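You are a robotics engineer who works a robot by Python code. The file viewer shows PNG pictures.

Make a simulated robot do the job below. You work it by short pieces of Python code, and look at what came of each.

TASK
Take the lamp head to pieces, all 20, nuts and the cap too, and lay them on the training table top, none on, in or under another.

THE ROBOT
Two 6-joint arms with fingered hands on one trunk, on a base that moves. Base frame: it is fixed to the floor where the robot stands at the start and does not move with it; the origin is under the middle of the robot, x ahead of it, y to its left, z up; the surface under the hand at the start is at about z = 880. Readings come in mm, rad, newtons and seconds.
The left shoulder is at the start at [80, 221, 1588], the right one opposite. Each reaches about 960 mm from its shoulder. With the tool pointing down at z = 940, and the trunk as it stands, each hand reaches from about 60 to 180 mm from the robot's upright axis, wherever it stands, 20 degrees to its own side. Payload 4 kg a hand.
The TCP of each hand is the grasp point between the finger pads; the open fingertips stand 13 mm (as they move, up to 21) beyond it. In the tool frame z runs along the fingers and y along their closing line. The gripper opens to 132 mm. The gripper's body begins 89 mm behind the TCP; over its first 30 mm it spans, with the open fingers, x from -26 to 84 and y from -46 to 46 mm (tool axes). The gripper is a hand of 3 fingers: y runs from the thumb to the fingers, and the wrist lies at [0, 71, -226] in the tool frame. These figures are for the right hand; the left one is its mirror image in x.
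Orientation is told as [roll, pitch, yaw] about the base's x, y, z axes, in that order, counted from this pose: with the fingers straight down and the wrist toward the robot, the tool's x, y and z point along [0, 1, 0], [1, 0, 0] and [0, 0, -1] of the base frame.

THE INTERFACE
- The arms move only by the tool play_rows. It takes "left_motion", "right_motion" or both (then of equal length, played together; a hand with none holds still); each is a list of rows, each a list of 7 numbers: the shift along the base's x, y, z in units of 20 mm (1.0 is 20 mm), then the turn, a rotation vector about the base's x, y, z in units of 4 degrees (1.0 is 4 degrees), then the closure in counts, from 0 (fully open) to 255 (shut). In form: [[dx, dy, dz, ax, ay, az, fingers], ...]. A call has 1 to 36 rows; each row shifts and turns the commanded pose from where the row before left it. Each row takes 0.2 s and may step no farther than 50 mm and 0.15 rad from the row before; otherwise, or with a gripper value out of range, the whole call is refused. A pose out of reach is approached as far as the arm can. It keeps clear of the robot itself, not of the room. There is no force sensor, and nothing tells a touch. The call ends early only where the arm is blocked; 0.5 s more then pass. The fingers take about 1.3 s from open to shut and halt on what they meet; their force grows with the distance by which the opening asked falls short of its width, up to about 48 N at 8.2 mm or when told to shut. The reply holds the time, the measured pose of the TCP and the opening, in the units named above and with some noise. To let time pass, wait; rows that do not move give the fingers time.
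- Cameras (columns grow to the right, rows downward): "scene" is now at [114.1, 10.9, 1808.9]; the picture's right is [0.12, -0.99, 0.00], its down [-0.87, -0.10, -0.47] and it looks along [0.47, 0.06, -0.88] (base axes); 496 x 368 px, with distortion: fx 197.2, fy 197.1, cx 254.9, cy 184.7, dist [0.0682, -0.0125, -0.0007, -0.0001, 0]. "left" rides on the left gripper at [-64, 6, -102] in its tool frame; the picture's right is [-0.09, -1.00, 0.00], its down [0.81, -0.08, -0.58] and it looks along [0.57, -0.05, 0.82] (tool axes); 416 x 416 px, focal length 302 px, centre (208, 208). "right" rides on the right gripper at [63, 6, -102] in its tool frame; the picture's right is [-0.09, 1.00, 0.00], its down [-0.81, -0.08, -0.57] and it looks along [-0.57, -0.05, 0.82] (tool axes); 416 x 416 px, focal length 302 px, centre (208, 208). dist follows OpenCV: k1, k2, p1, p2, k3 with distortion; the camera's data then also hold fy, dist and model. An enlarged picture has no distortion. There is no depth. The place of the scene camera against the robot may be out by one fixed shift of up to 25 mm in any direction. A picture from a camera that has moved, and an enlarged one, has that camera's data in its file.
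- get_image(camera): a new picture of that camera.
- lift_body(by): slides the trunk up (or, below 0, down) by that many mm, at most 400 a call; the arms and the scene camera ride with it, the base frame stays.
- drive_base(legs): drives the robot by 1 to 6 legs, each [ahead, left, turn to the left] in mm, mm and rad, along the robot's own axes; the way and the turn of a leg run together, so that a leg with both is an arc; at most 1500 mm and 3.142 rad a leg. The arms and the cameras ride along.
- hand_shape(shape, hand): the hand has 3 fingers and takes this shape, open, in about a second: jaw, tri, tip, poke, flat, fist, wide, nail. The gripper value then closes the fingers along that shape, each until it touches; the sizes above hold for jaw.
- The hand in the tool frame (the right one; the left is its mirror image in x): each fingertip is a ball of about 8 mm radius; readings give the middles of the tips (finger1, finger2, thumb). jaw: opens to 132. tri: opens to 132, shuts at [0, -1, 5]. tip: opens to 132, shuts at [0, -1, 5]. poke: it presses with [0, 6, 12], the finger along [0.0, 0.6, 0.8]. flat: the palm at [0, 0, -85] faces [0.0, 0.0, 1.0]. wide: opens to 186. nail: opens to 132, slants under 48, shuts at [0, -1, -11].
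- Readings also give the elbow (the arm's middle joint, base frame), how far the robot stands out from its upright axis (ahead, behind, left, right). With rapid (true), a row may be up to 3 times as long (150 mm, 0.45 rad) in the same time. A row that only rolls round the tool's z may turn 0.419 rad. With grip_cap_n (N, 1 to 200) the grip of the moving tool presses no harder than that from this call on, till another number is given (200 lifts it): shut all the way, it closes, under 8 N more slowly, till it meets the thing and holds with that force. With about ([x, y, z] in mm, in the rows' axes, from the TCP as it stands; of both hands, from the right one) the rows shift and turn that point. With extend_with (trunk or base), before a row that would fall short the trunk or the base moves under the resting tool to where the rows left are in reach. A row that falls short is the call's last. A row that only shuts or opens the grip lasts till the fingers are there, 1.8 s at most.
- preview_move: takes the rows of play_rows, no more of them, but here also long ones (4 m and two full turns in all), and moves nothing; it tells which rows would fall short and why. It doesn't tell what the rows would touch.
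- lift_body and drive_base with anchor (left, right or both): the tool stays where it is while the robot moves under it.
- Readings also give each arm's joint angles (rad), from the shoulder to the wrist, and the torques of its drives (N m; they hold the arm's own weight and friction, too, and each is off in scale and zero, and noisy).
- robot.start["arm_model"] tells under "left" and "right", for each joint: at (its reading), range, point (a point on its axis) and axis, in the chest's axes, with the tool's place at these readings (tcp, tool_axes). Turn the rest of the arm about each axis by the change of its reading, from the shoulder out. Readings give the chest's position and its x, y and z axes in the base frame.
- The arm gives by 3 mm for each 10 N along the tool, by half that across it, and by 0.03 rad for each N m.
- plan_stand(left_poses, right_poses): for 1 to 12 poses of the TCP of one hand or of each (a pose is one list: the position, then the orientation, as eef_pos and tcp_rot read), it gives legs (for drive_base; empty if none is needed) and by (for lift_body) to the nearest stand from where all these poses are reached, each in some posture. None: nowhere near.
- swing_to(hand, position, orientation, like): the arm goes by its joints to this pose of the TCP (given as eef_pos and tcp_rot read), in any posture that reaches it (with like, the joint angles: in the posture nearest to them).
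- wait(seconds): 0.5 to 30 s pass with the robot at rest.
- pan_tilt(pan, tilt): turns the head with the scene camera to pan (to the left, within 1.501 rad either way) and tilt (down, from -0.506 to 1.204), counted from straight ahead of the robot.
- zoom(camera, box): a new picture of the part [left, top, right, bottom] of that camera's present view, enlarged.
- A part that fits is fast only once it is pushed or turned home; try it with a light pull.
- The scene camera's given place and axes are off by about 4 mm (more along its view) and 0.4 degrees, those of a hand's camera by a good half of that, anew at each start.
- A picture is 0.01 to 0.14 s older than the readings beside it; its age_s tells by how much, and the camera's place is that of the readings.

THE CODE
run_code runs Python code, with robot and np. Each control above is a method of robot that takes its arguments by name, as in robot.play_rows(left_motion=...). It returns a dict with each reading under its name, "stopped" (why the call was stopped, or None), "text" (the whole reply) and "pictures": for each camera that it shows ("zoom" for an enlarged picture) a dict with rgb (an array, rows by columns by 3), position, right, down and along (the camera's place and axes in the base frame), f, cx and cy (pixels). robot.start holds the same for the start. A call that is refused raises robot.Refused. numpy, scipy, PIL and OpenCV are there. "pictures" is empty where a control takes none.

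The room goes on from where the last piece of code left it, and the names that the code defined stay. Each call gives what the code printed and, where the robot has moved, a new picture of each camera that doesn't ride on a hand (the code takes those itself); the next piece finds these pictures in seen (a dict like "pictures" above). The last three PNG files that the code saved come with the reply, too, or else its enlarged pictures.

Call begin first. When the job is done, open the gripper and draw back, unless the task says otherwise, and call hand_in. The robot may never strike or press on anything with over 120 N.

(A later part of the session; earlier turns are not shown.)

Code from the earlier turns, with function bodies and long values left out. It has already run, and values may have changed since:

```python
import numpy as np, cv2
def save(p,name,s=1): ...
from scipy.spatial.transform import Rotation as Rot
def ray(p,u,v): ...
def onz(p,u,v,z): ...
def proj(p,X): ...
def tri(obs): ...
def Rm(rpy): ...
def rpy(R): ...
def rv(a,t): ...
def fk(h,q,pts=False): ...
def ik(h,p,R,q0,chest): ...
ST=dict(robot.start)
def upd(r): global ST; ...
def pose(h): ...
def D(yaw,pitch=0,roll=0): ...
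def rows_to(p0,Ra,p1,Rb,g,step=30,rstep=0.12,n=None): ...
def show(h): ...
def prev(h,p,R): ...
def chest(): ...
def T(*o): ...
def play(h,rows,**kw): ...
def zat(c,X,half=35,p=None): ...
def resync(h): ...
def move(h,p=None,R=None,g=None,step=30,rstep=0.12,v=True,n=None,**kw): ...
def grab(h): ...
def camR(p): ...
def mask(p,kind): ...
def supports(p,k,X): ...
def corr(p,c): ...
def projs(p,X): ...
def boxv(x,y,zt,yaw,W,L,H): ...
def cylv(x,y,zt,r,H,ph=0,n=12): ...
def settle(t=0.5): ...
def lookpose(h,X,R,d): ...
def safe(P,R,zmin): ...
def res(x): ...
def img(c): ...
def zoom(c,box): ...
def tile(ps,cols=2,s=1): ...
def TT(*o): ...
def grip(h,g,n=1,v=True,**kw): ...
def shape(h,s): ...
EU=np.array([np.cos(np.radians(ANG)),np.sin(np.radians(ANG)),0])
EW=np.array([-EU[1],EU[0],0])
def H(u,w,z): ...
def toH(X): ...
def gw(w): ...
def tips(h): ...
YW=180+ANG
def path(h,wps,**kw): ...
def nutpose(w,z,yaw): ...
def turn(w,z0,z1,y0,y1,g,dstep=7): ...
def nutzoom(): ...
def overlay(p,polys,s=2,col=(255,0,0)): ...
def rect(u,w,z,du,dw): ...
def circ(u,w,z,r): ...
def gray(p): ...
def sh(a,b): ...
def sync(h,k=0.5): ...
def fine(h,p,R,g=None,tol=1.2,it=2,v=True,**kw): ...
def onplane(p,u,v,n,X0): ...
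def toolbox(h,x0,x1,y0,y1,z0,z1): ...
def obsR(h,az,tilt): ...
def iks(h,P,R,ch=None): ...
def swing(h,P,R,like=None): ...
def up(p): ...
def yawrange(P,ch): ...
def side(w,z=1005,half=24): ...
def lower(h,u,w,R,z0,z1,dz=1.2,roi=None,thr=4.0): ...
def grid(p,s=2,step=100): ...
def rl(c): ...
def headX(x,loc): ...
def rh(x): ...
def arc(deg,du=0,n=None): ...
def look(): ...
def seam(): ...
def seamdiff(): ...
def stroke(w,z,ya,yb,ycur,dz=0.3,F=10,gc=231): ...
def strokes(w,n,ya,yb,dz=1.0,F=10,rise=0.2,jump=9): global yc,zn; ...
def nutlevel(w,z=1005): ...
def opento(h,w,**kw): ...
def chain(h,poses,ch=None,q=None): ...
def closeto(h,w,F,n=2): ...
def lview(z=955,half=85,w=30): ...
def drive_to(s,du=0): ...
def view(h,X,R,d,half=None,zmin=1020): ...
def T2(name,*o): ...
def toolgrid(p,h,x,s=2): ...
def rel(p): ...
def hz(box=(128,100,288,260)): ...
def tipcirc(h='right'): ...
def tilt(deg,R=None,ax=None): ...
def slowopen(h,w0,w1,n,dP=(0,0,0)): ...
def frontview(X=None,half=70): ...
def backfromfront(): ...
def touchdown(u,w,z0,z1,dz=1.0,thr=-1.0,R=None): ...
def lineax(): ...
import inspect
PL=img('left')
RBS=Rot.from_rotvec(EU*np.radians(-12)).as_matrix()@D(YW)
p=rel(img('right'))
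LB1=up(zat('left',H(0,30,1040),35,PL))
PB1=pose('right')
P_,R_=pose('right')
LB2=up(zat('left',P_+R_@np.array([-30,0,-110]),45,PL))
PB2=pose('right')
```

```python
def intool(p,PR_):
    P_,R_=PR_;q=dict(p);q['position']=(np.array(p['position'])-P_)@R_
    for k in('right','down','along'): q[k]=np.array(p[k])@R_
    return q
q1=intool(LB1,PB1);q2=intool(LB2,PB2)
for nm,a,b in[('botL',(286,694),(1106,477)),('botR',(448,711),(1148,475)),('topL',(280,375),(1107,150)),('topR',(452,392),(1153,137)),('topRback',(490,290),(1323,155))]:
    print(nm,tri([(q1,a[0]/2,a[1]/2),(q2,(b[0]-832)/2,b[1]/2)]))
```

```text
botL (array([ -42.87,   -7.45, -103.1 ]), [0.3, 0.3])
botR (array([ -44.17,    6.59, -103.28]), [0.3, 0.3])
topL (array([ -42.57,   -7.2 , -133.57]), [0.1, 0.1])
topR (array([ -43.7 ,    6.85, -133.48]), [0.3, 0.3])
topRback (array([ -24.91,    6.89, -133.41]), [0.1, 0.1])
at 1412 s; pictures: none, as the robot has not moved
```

```python
RBS=Rot.from_rotvec(EU*np.radians(-11)).as_matrix()@D(YW)
move('right',H(-1.3,-15,1045),RBS,step=20,v=False)
fine('right',H(-1.3,-15,990),RBS,step=15,v=False)
fine('right',H(-1.3,-15,926),RBS,step=10)
zz=touchdown(-1.3,-15,922,912,dz=2.0,thr=-1.0)
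p=rel(img('right'))
save(overlay(p,[rect(-1.3,-1,911.8,57,136)]+tipcirc(),1.5),'a.png')
save(lview(965,90,20),'b.png',2)
save(zat('scene',H(0,0,990),30),'c.png',1.5)
```

```text
right fine H [ -0.92 -15.17 925.3 ] err [ 0.39 -0.15 -0.7 ] [-0.24  0.1   0.03] q [-0.83  0.26  0.    1.53 -0.59 -1.37 -2.46]
920.0 [ -1.88 -13.   918.5 ] [916.01 910.84 914.64] F -0.6
918.0 [ -1.61 -13.52 917.  ] [914.51 909.34 913.14] F -0.3
916.0 [ -2.71 -15.05 915.6 ] [913.11 907.94 911.74] F -0.6
914.0 [ -1.78 -16.12 913.4 ] [910.91 905.74 909.54] F -0.6
912.0 [ -2.85 -14.04 910.8 ] [908.31 903.14 906.94] F -0.7
at 1427 s; pictures: scene, a.png, b.png, c.png
```

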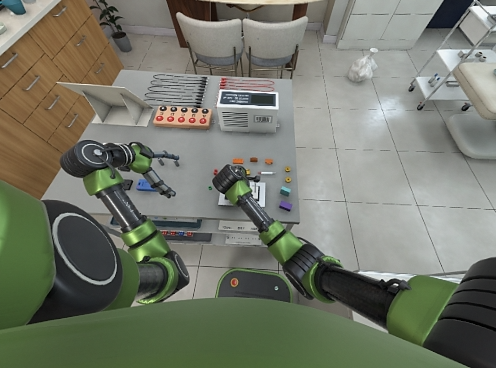

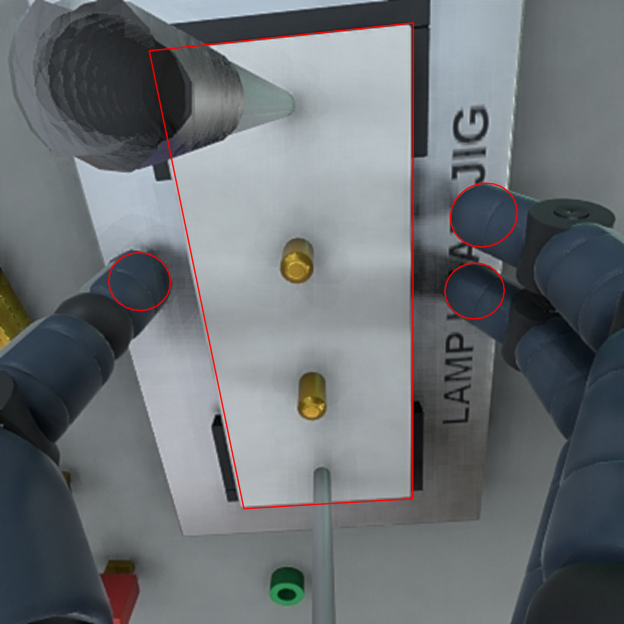

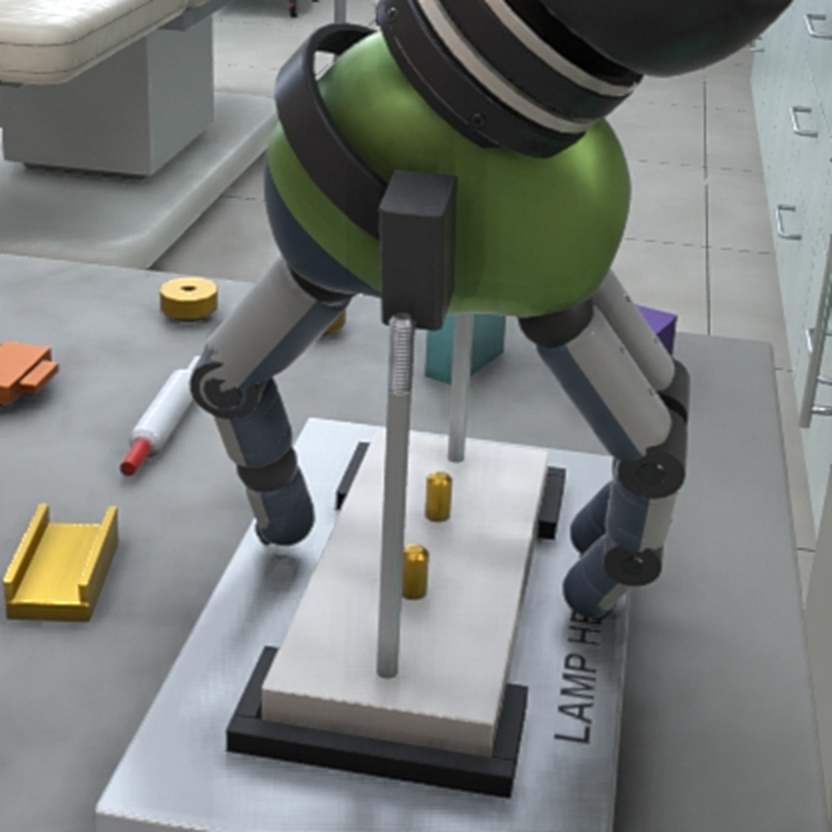

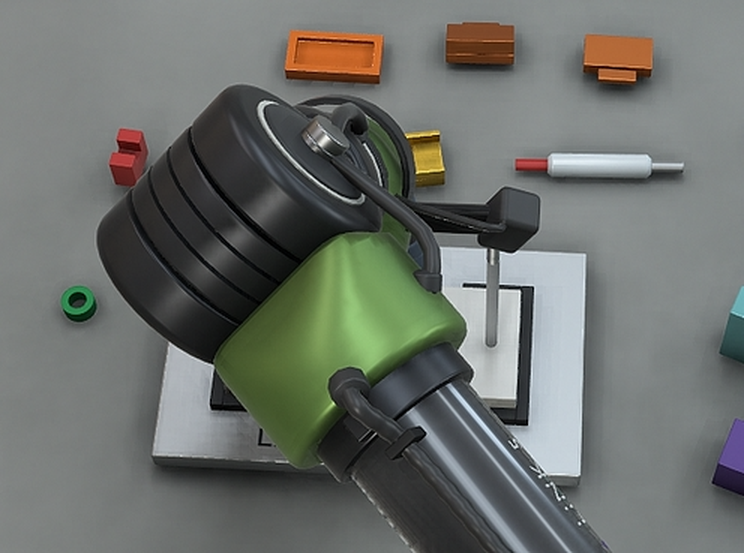

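```python
move('right',H(-1.0,-15,912.0),v=False)
closeto('right',55,8)
closeto('right',47,22)
t0=np.array(ST['right_joint torques'])
ims=[img('right')];ls=[lview(950,90,20)]
for zz in (920,945):
    move('right',H(-1.0,-15,zz),RBS,step=3,v=False);settle()
    print(toH(pose('right')[0]),ST['right_width'],np.array(ST['right_joint torques'])-t0)
    ims.append(img('right'));ls.append(lview(950,90,20))
save(tile(ims+ls,3),'a.png',1.2)
```

```text
closed w 55.1 span-16 57.2 [[12.0, 36.7, 4.6], [-11.7, 36.0, 5.1], [-0.1, -36.8, 4.2]]
closed w 53.1 span-16 52.7 [[12.1, 33.6, 4.6], [-11.7, 33.6, 4.9], [-0.6, -35.1, 4.1]]
[ -1.47 -15.94 917.1 ] 53.1 [-0.68  1.21  0.25  1.07  0.08 -0.32 -0.08]
[ -2.02 -13.6  944.8 ] 52.5 [ 1.23  2.73 -0.25  1.64 -0.76  0.83  0.  ]
at 1437 s; pictures: scene, a.png
```

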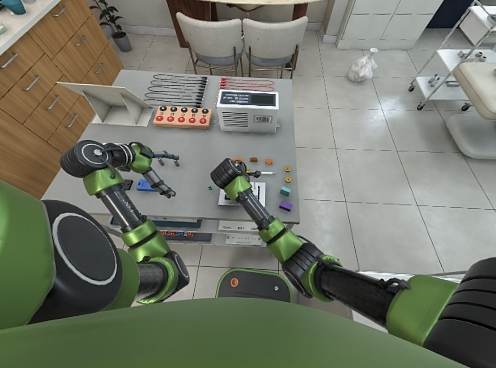

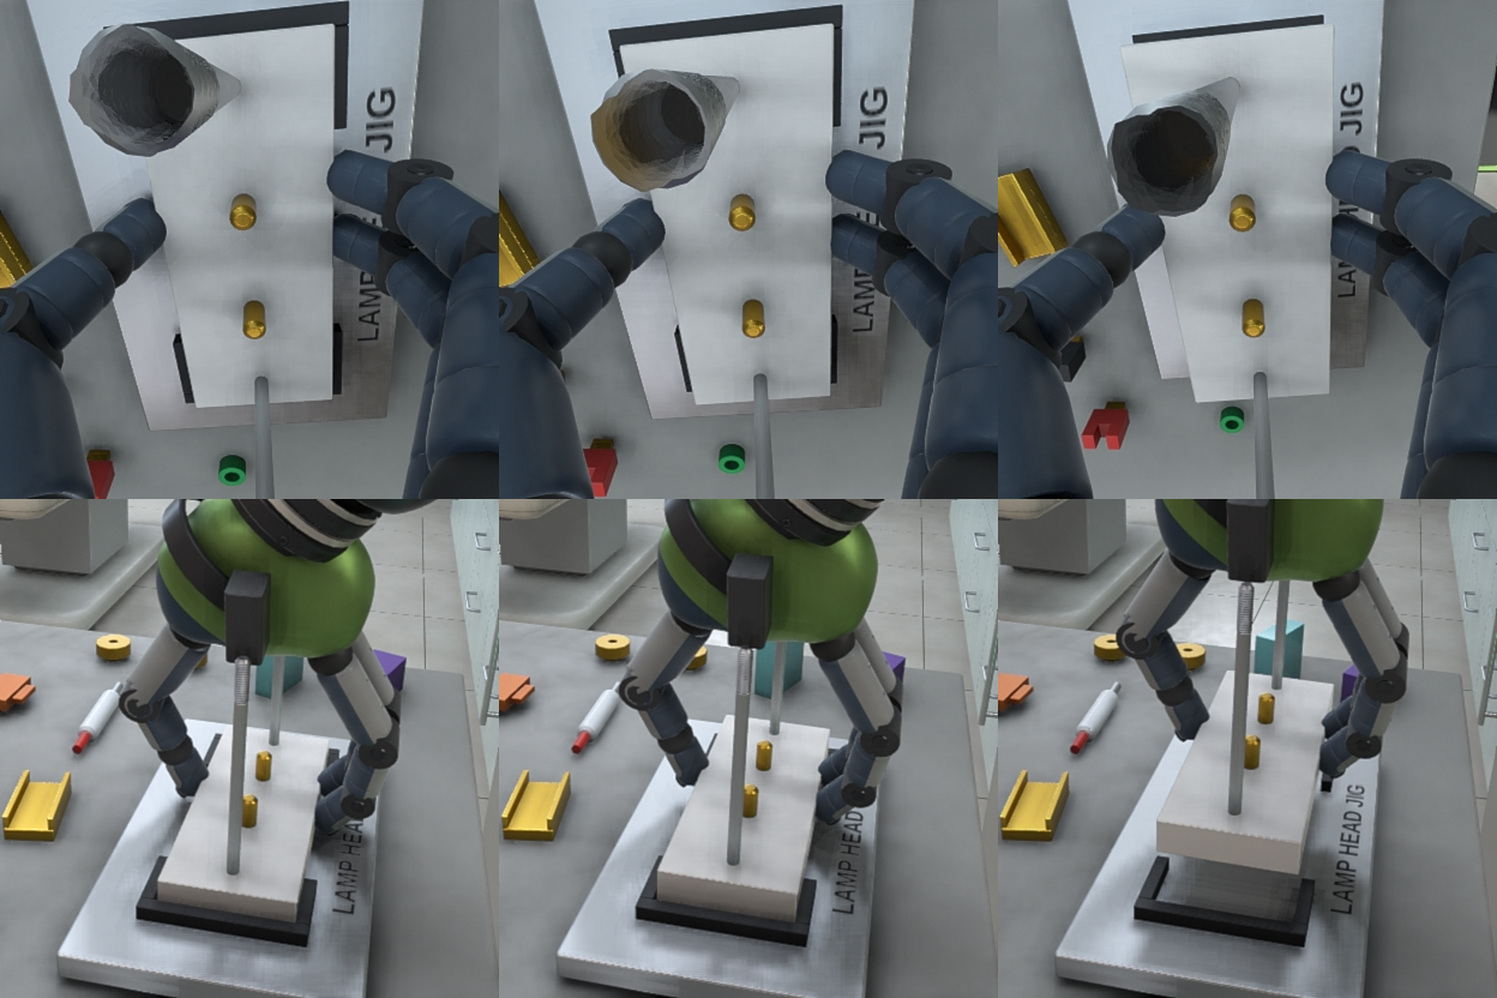

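```python
move('right',H(0,0,960),RBS,step=6,v=False)
i0=img('right')
drive_to(230)
move('right',H(10,242,935),RBS,step=8,v=False)
PL=img('left')
save(tile([i0,img('right'),up(PL)],3),'a.png',1.2)
print(ST['right_width'])
```

```text
drive None [74.2, 219.3, 0.006] right at [ -1.71 228.43 961.4 ]
52.5
at 1443 s; pictures: scene, a.png
```

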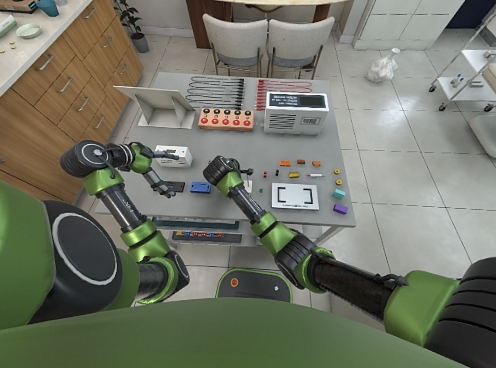

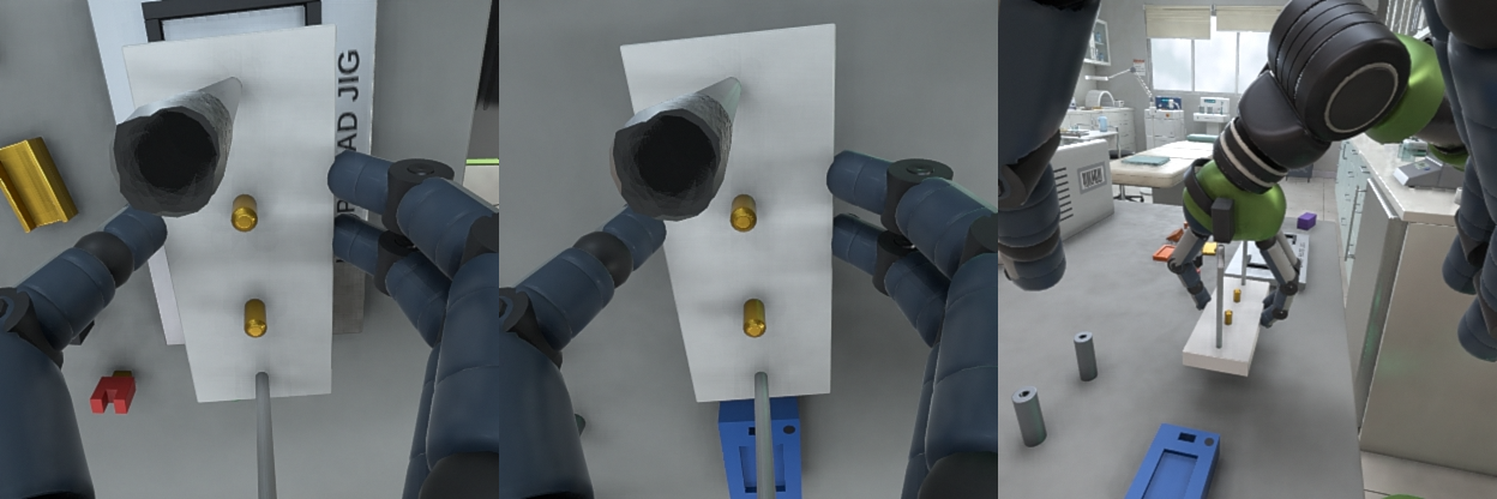

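```python
q=up(PL)
for zt_ in (895,902,908): print(toH(onz(q,1190/1.2-832,427/1.2,zt_)))
fine('right',H(10,240,908),RBS,step=6)
l0=up(zat('left',H(10,300,900),70,PL))
zz=touchdown(10,240,903,895,dz=1.0,thr=-2.2)
save(tile([l0,up(zat('left',H(10,300,900),70,PL)),img('right')],3),'a.png',1.2)
```

```text
[ 19.48 366.44 895.  ]
[ 17.25 372.17 902.  ]
[ 15.33 377.09 908.  ]
right fine H [ 10.01 240.27 908.8 ] err [-0.    0.27  0.8 ] [-0.07  0.22 -0.14] q [-0.85  0.33  0.    1.37 -0.61 -1.32 -2.38]
902.0 [  9.59 240.   903.2 ] [901.14 896.28 899.9 ] F -0.6
901.0 [ 10.21 240.26 901.8 ] [899.74 894.88 897.57] F -1.0
900.0 [ 10.27 239.65 901.4 ] [899.34 894.48 897.17] F -1.1
899.0 [ 10.92 238.8  899.5 ] [897.24 892.38 896.7 ] F -1.3
898.0 [ 11.16 239.39 898.5 ] [896.24 891.38 895.7 ] F -1.7
897.0 [ 10.73 240.52 896.9 ] [894.64 889.78 894.1 ] F -1.1
896.0 [ 10.73 240.42 896.5 ] [894.29 889.46 893.63] F -2.9
895.0 [  8.84 239.24 897.7 ] [895.46 890.62 894.87] F -3.2
at 1455 s; pictures: scene, a.png
```

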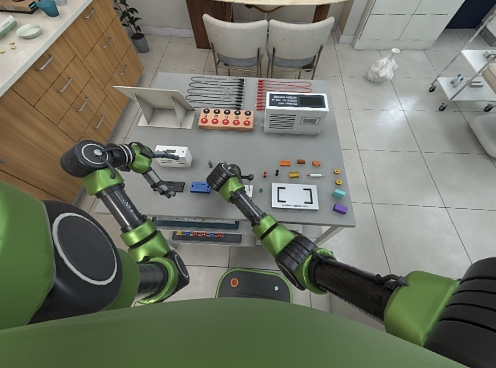

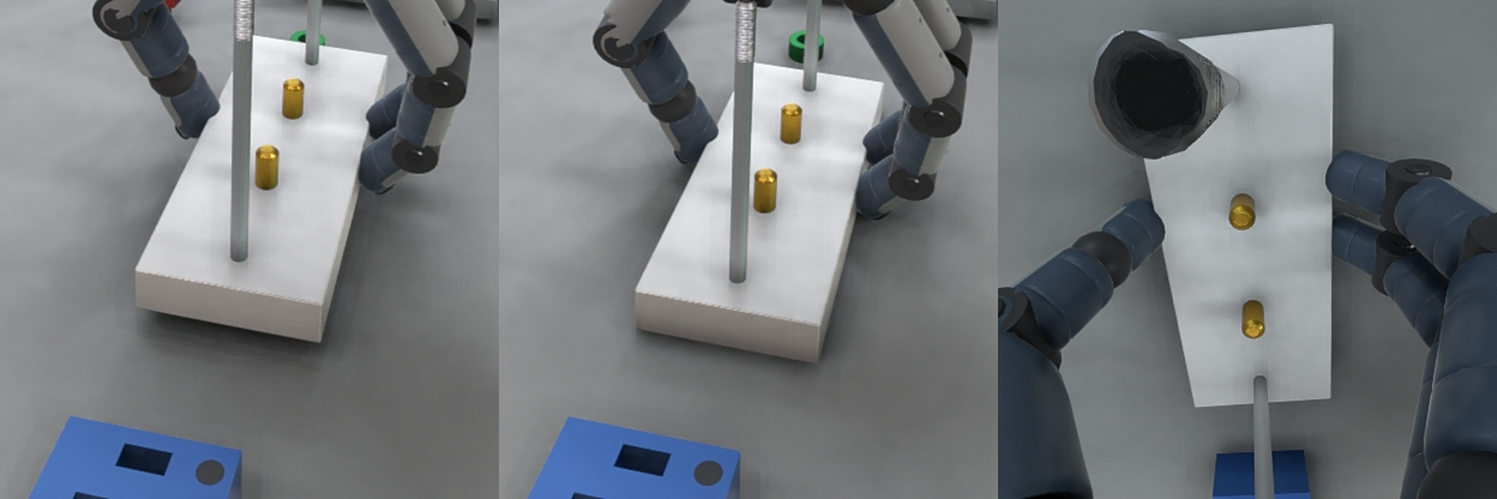

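```python
move('right',H(10,240,896.5),v=False)
slowopen('right',47,60,4,dP=(0,0,1.5));opento('right',76,grip_cap_n=20)
move('right',H(10,240,930),step=6,v=False)
move('right',H(10,240,1045),step=15,v=False)
i1=img('right')
move('right',H(10,-20,1060),D(YW),step=30,v=False)
i2=img('right')
save(tile([i1,i2,up(img('left'))],3),'a.png',1.2)
save(zoom('scene',[150,130,370,230]),'b.png',3)
```

```text
open 74.6
!! ['right hand out of reach, approached as far as the arm can: row 9 (row 9: joint 6 at its end (1 is at the shoulder); short by 6.0 mm and 0.0 rad)']
STOPPED None
at 1464 s; pictures: scene, a.png, b.png
```

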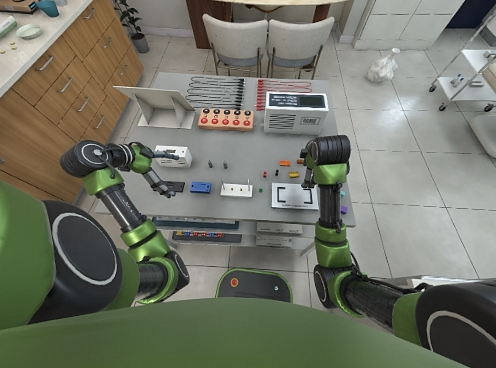

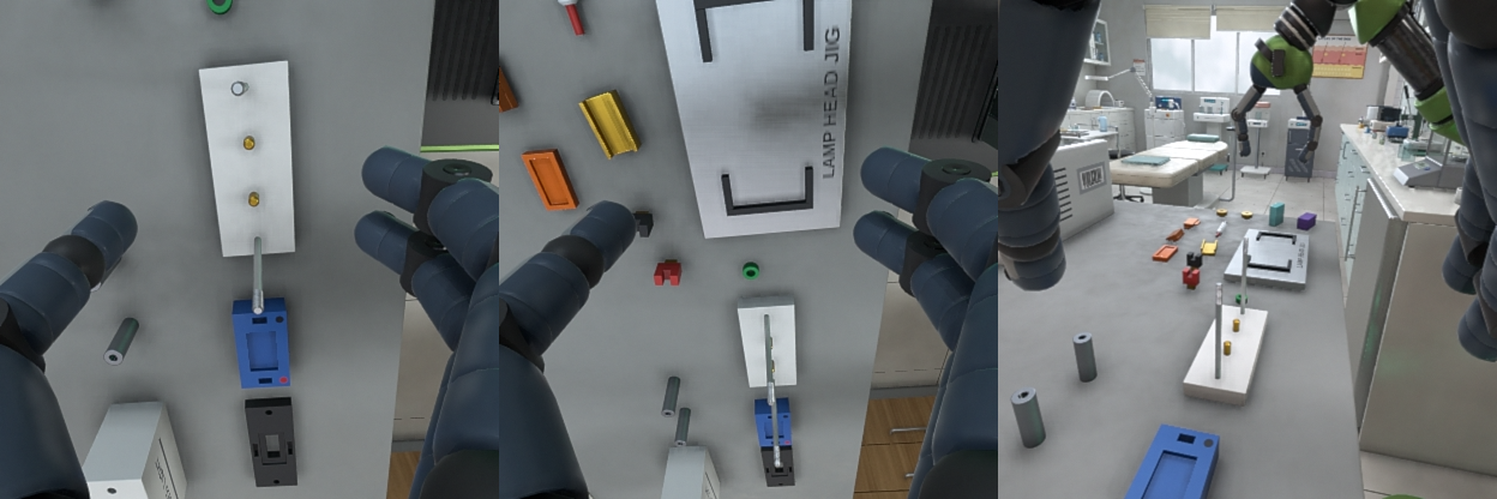

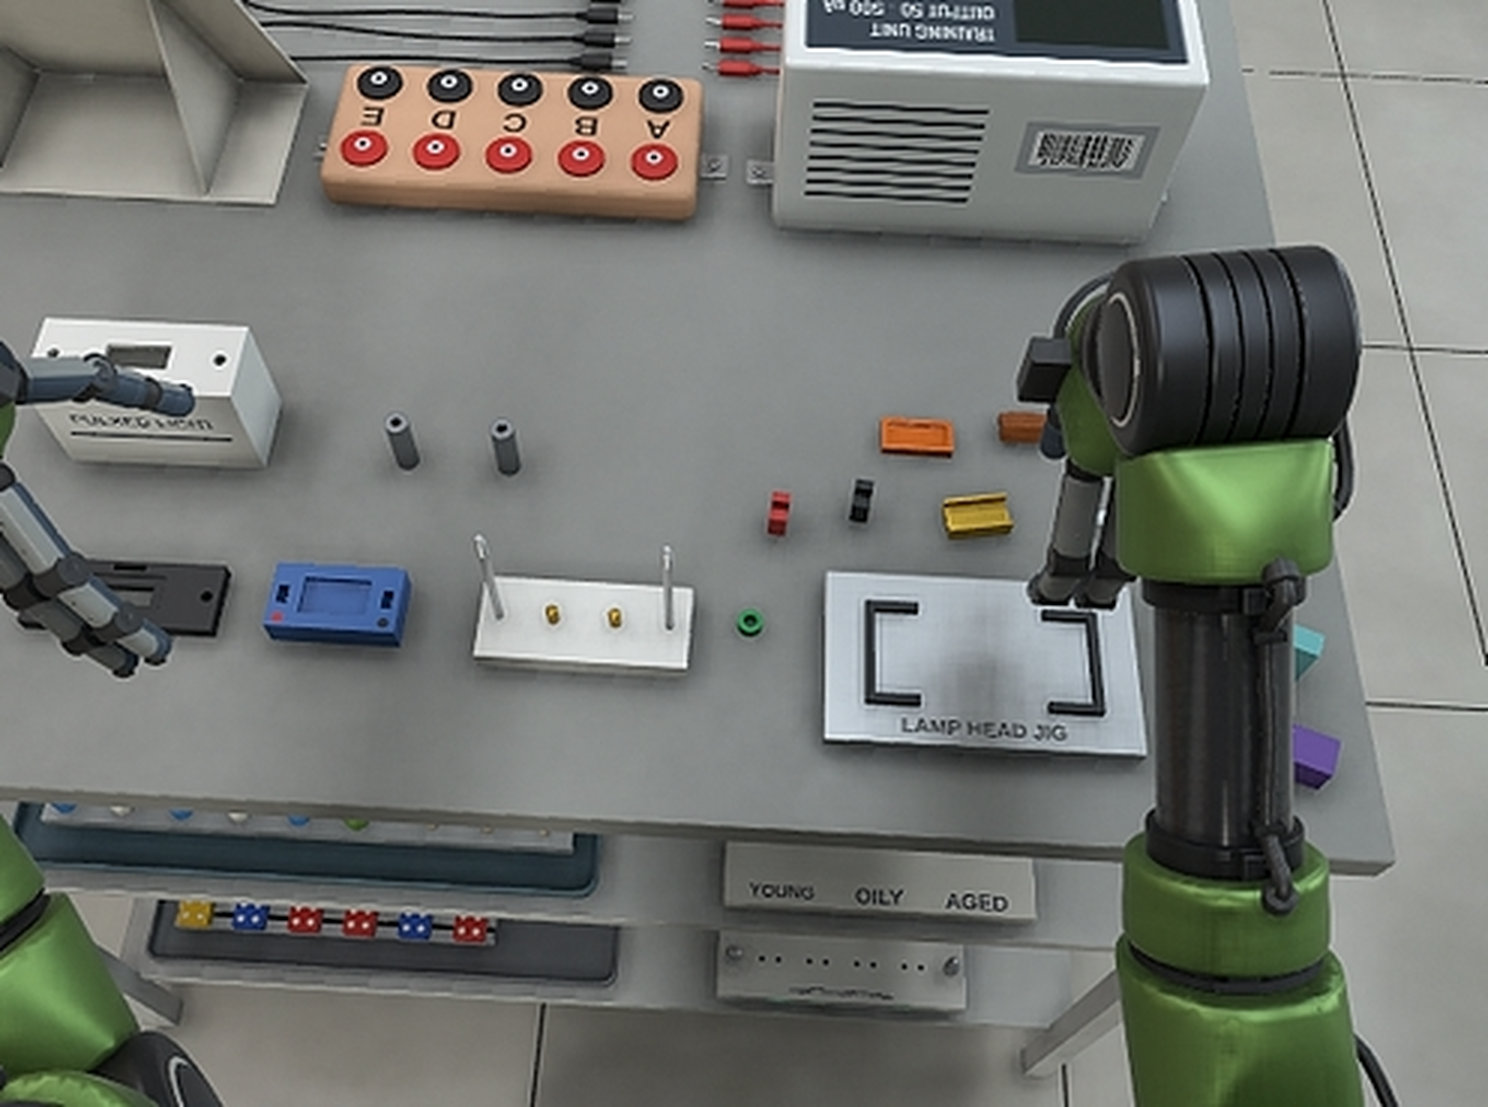

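```python
resync('right')
opento('right',125,grip_cap_n=30)
move('right',H(10,230,1075),D(YW),step=30,v=False)
drive_to(450)
move('right',H(15,415,1060),D(YW),step=30,v=False)
fine('right',H(15,425,965),D(YW),step=20)
p=img('right')
za=zat('right',H(15,415,903),95,p)
save(za,'a.png',2)
move('right',H(15,555,965),D(YW),step=20,v=False)
fine('right',H(15,555,945),D(YW),step=20)
p=img('right')
zb=zat('right',H(15,560,890),125,p)
gam=lambda p,g=0.55:(255*(p['rgb']/255.)**g).astype(np.uint8)
save(gam(zb),'b.png',2)
zc=zat('right',H(15,560,890),60,p)
save(gam(zc),'c.png',2)
```

```text
open 124.1
drive None [61.7, 448.5, 0.005] right at [   9.83  458.57 1076.5 ]
right fine H [ 14.77 424.56 965.9 ] err [-0.2  -0.45  0.9 ] [-0.18  0.16  0.32] q [-0.7   0.21  0.    1.72 -0.4  -1.36 -2.54]
right fine H [ 13.97 554.51 945.1 ] err [-1.   -0.56  0.1 ] [ 0.29  0.02 -0.02] q [-0.9   0.43  0.    1.34 -0.52 -1.29 -2.28]
at 1478 s; pictures: scene, a.png, b.png, c.png
```

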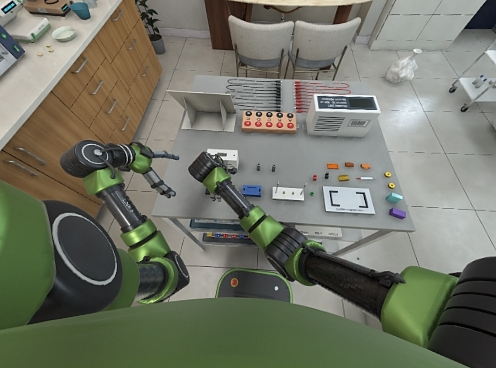

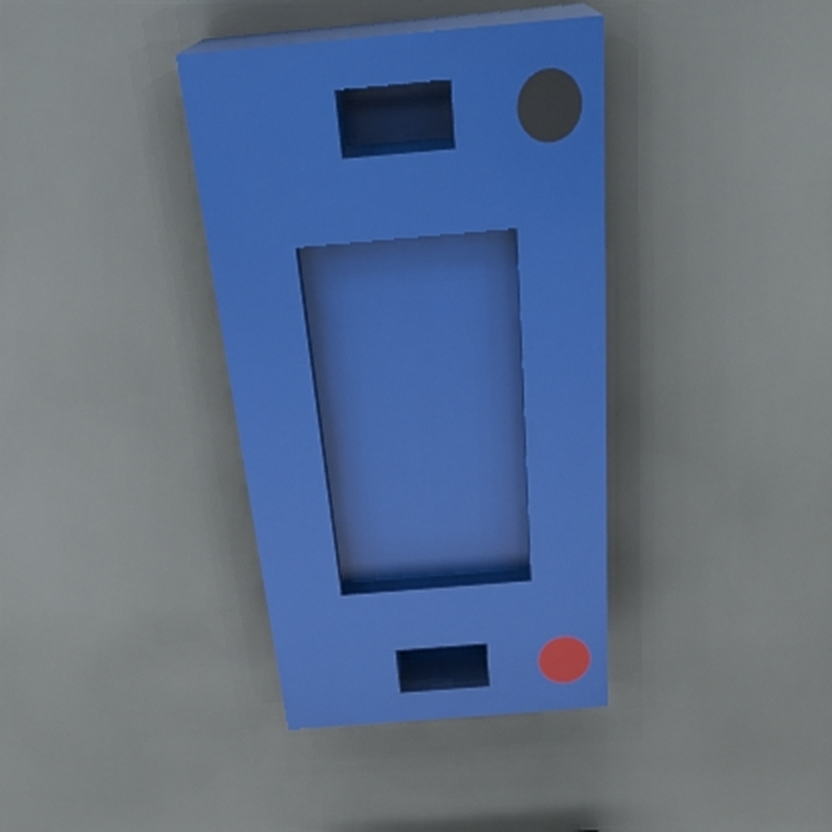

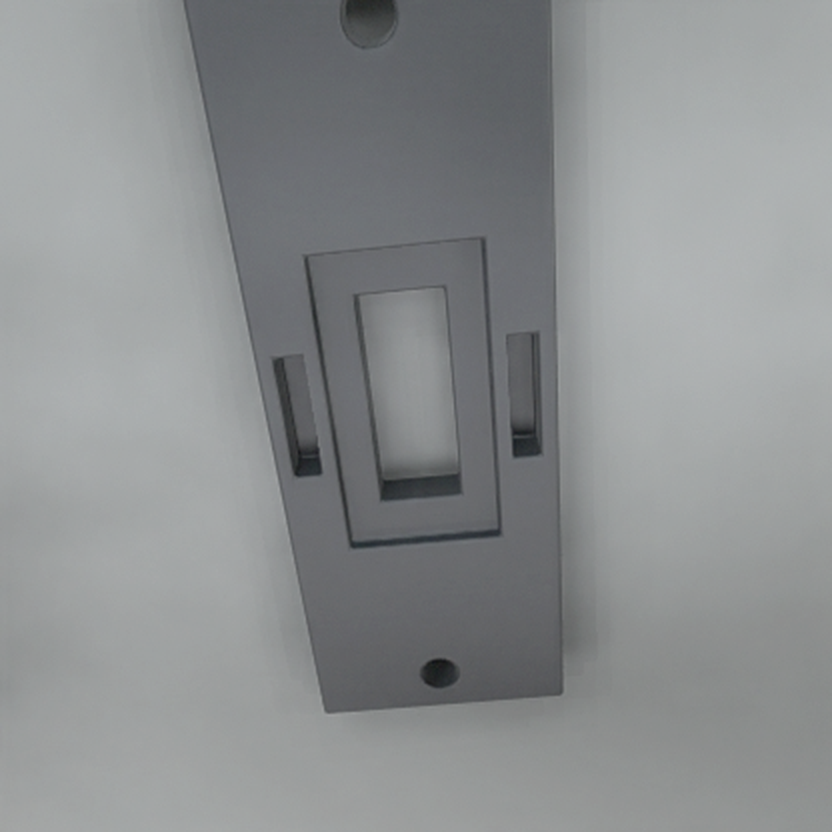

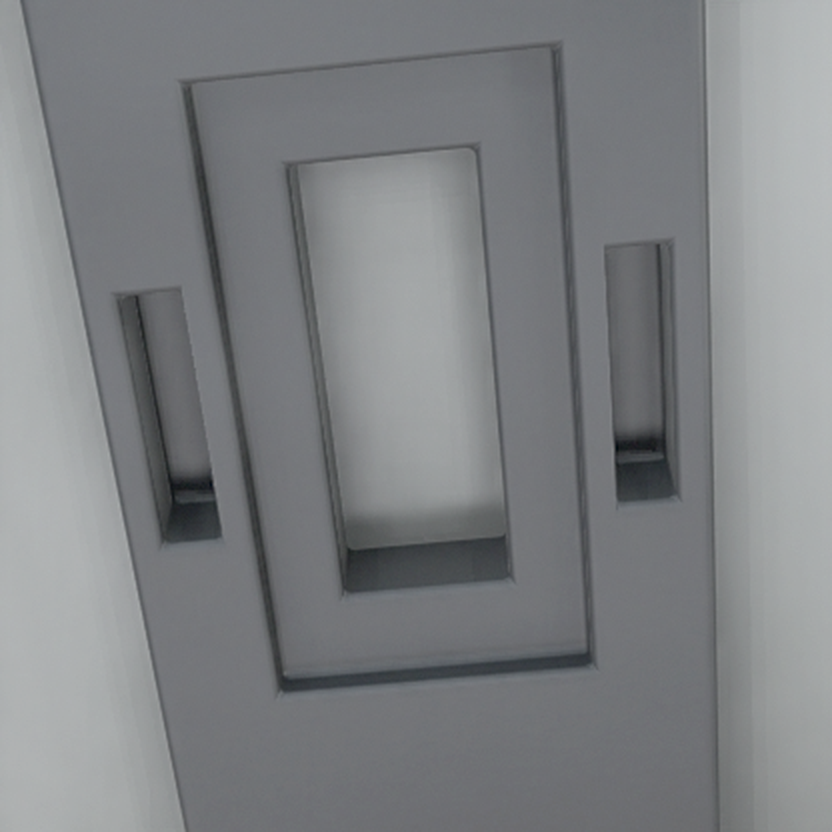

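```python
move('right',H(15,555,1060),D(YW),step=25,v=False)
fine('right',H(150,440,1010),D(YW),step=25)
p=img('right')
za=zat('right',H(150,510,940),70,p)
save(za,'a.png',2)
save(p,'b.png',2)
zs_=zat('scene',H(150,560,920),22)
save(zs_,'c.png',2.5)
```

```text
right fine H [ 149.95  439.24 1009.9 ] err [ 0.   -0.76 -0.1 ] [ 0.23  0.02 -0.02] q [-0.58  0.56  0.    1.33 -0.34 -1.27 -2.62]
at 1484 s; pictures: scene, a.png, b.png, c.png
```

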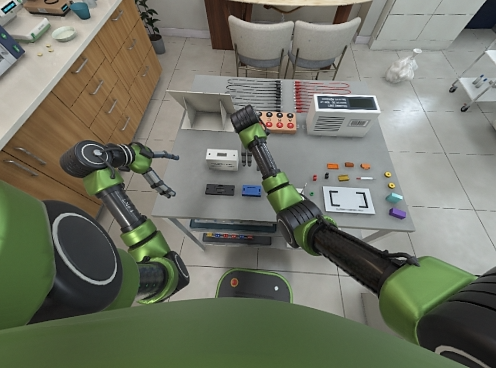

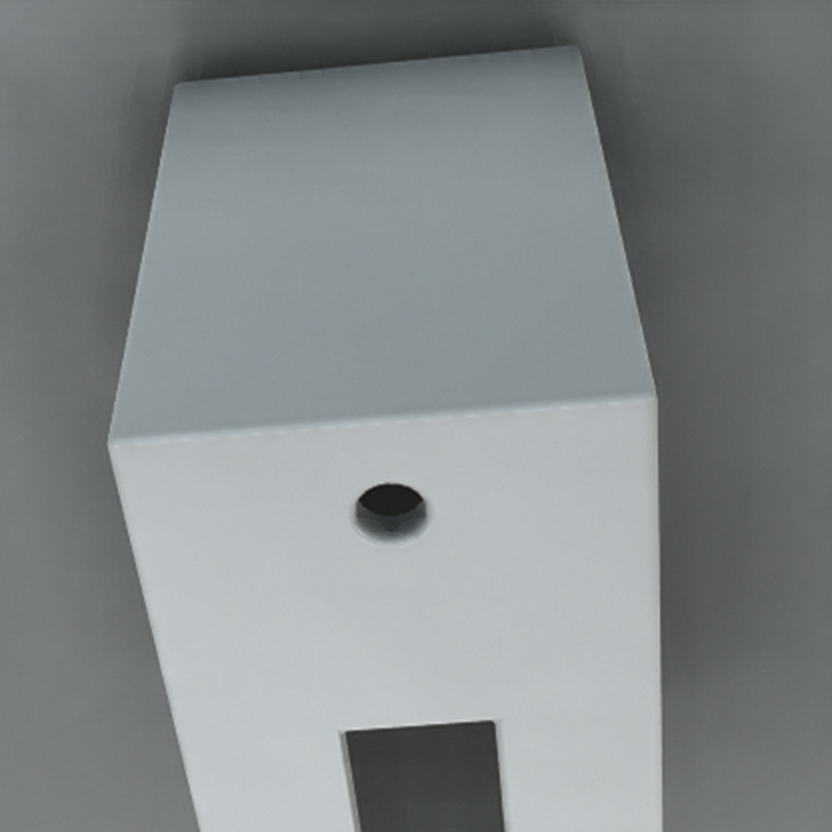

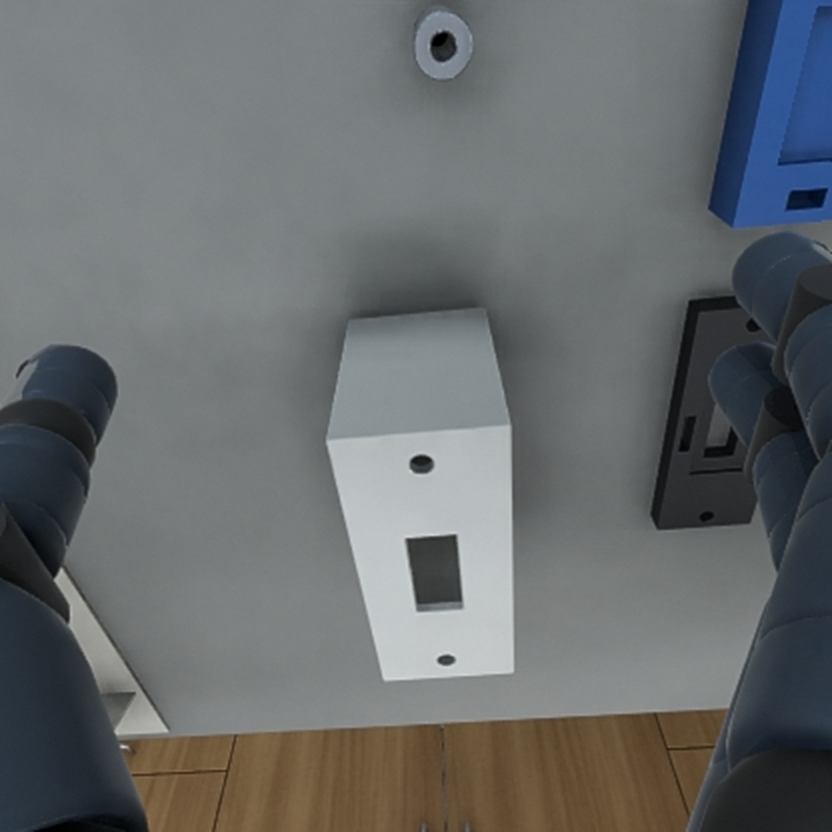

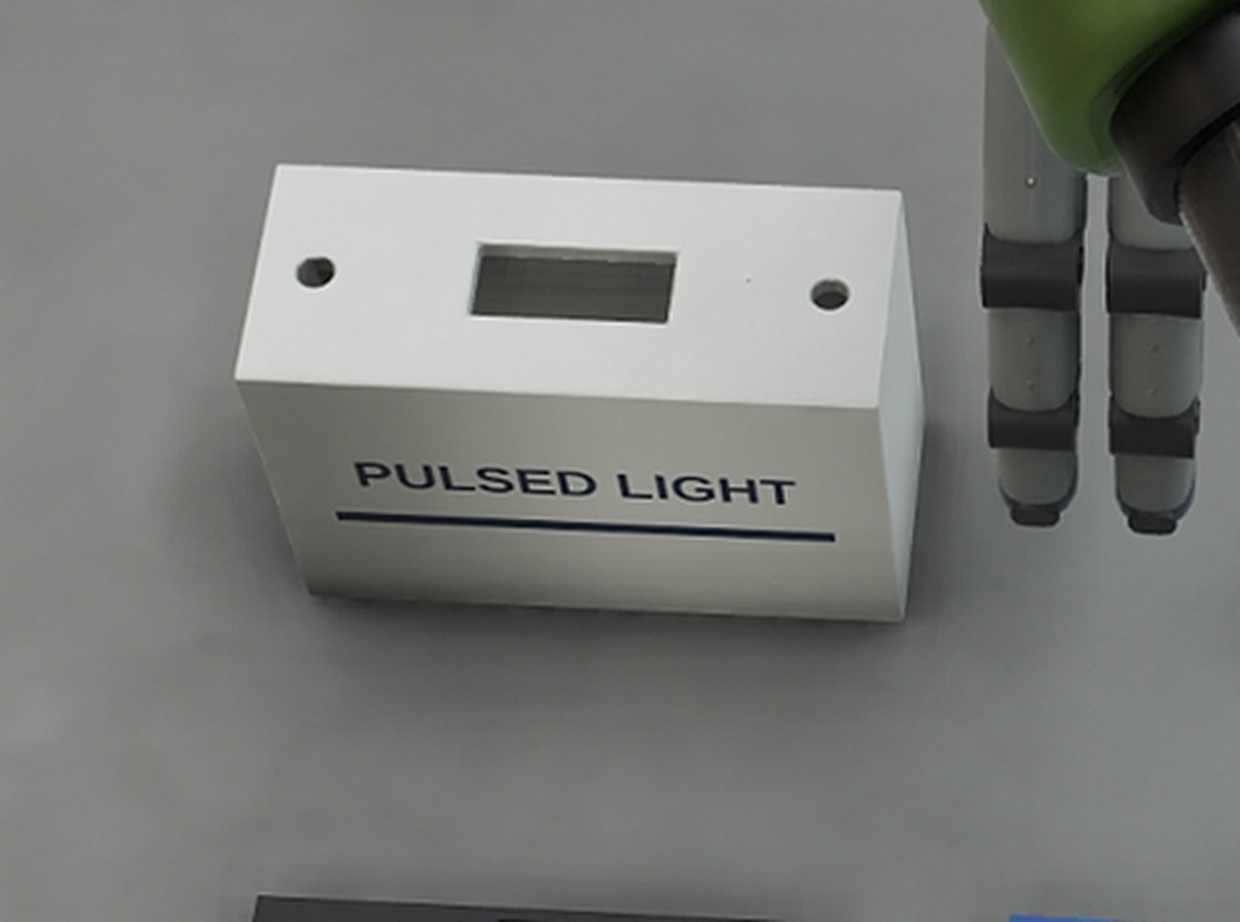

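```python
def allpics():
    out=[]
    def rec(n,o,d=0):
        if isinstance(o,dict) and 'rgb' in o: out.append((n,o))
        elif isinstance(o,dict) and d<3:
            for k,v in o.items(): rec(n+'.'+str(k),v,d+1)
        elif isinstance(o,(list,tuple)) and d<3:
            for i,v in enumerate(o): rec(n+'[%d]'%i,v,d+1)
    for k,v in list(globals().items()):
        if k.startswith('_') or k in('ST','AP'): continue
        rec(k,v)
    return out
AP=allpics();seenid=set();AP2=[]
for n_,o in AP:
    if id(o['rgb']) in seenid: continue
    seenid.add(id(o['rgb']));AP2.append((n_,o))
print(len(AP2),[n_ for n_,o in AP2])
def sheet(items,sz=200,cols=8):
    ims=[]
    for n_,o in items:
        im=cv2.resize(o['rgb'],(sz,sz),interpolation=cv2.INTER_AREA);cv2.putText(im,n_[:18],(2,14),cv2.FONT_HERSHEY_SIMPLEX,0.5,(255,0,0),2);ims.append(im)
    return tile(ims,cols)
save(sheet(AP2[:48]),'a.png');
if len(AP2)>48: save(sheet(AP2[48:96]),'b.png')
if len(AP2)>96: save(sheet(AP2[96:144]),'c.png')
```

```text
180 ['seen.scene', 'z1', 'l', 'rr.pictures.right', 'zb', 'z', 'S.pictures.scene', 'S.pictures.right', 'S.pictures.left', 'q', 'e', 'p1', 'p2', 'p3', 'p', 'za', 'pp', 'views[0].p', 'views[0].nR', 'views[0].nL', 'views[0].cap', 'views[1].p', 'views[1].nR', 'views[1].nL', 'views[1].cap', 'views[2].p', 'views[2].nR', 'views[2].nL', 'views[2].cap', 'views[3].p', 'views[3].nR', 'views[3].nL', 'views[3].cap', 'views[4].p', 'views[4].nR', 'views[4].nL', 'views[4].cap', 'views[5].p', 'views[5].nL', 'views[5].cap', 'views[6].p', 'views[6].nR', 'views[6].nL', 'views[6].cap', 'views[7].p', 'views[7].nR', 'views[7].nL', 'views[7].cap', 'views[8].p', 'views[8].nR', 'views[8].nL', 'views[8].cap', 'views[9].p', 'views[9].nR', 'views[9].nL', 'views[9].cap', 'views[10].p', 'views[10].nR',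 'views[10].nL', 'views[10].cap', 'views[11].p', 'views[11].nR', 'views[11].nL', 'views[11].cap', 'views[12].p', 'views[12].nR', 'views[12].nL', 'views[12].cap', 'views[13].p', 'views[13].nR', 'views[13].nL', 'views[13].cap', 'views[14].p', 'views[14].nR', 'views[14].nL', 'views[14].cap', 'views[15].p', 'views[15].nR', 'views[15].nL', 'views[15].cap', 'views[16].p', 'views[16].nR', 'views[16].nL', 'views[16].cap', 'views[17].p', 'views[17].nR', 'views[17].nL', 'views[17].cap', 'views[18].p', 'views[18].nR', 'views[18].nL', 'views[18].cap', 's', 'pics[0]', 'pics[1]', 'pics[2]', 'pics[3]', 'pics[4]', 'pics[5]', 'pics[6]', 'pics[7]', 'pa', 'pb', 'zc', 'pc', 'zs[0]', 'zs[1]', 'zs[2]', 'zs[3]', 'ps[0]', 'ps[1]', 'ps[2]', 'ps[3]', 'sc', 'pl', 'zl', 'PL', 'ss[1]', 'ss[2]', 'ss[3]', 'pr', 'LC', 'SC', 'L0', 'pts[3][0]', 'c', 'cs[0]', 'cs[1]', 'V2[0][0]', 'V2[0][1]', 'V2[1][0]', 'V2[1][1]', 'pf', 'f1', 'f2', 'f3', 'f4', 'A_', 'B_', 'ims[0]', 'ims[1]', 'ims[2]', 'a2', 'a0', 'a1', 'V3[0][0]', 'V3[0][1]', 'V3[1][0]', 'l3', 'F3', 'F4', 'b1', 'hs_[0]', 'hs_[1]', 'hs_[2]', 'hs_[3]', 'W1', 'W2', 'W3', 'V4[0][0]', 'F5', 'F6', 'PA', 'PB', 'ls[0]', 'ls[1]', 'ls[2]', 'l1', 'a3', 's0', 'z2', 'z3', 'z4', 'LB1', 'LB2', 'i0', 'l0', 'i1', 'i2', 'zs_']
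at 1484 s; pictures: a.png, b.png, c.png
```

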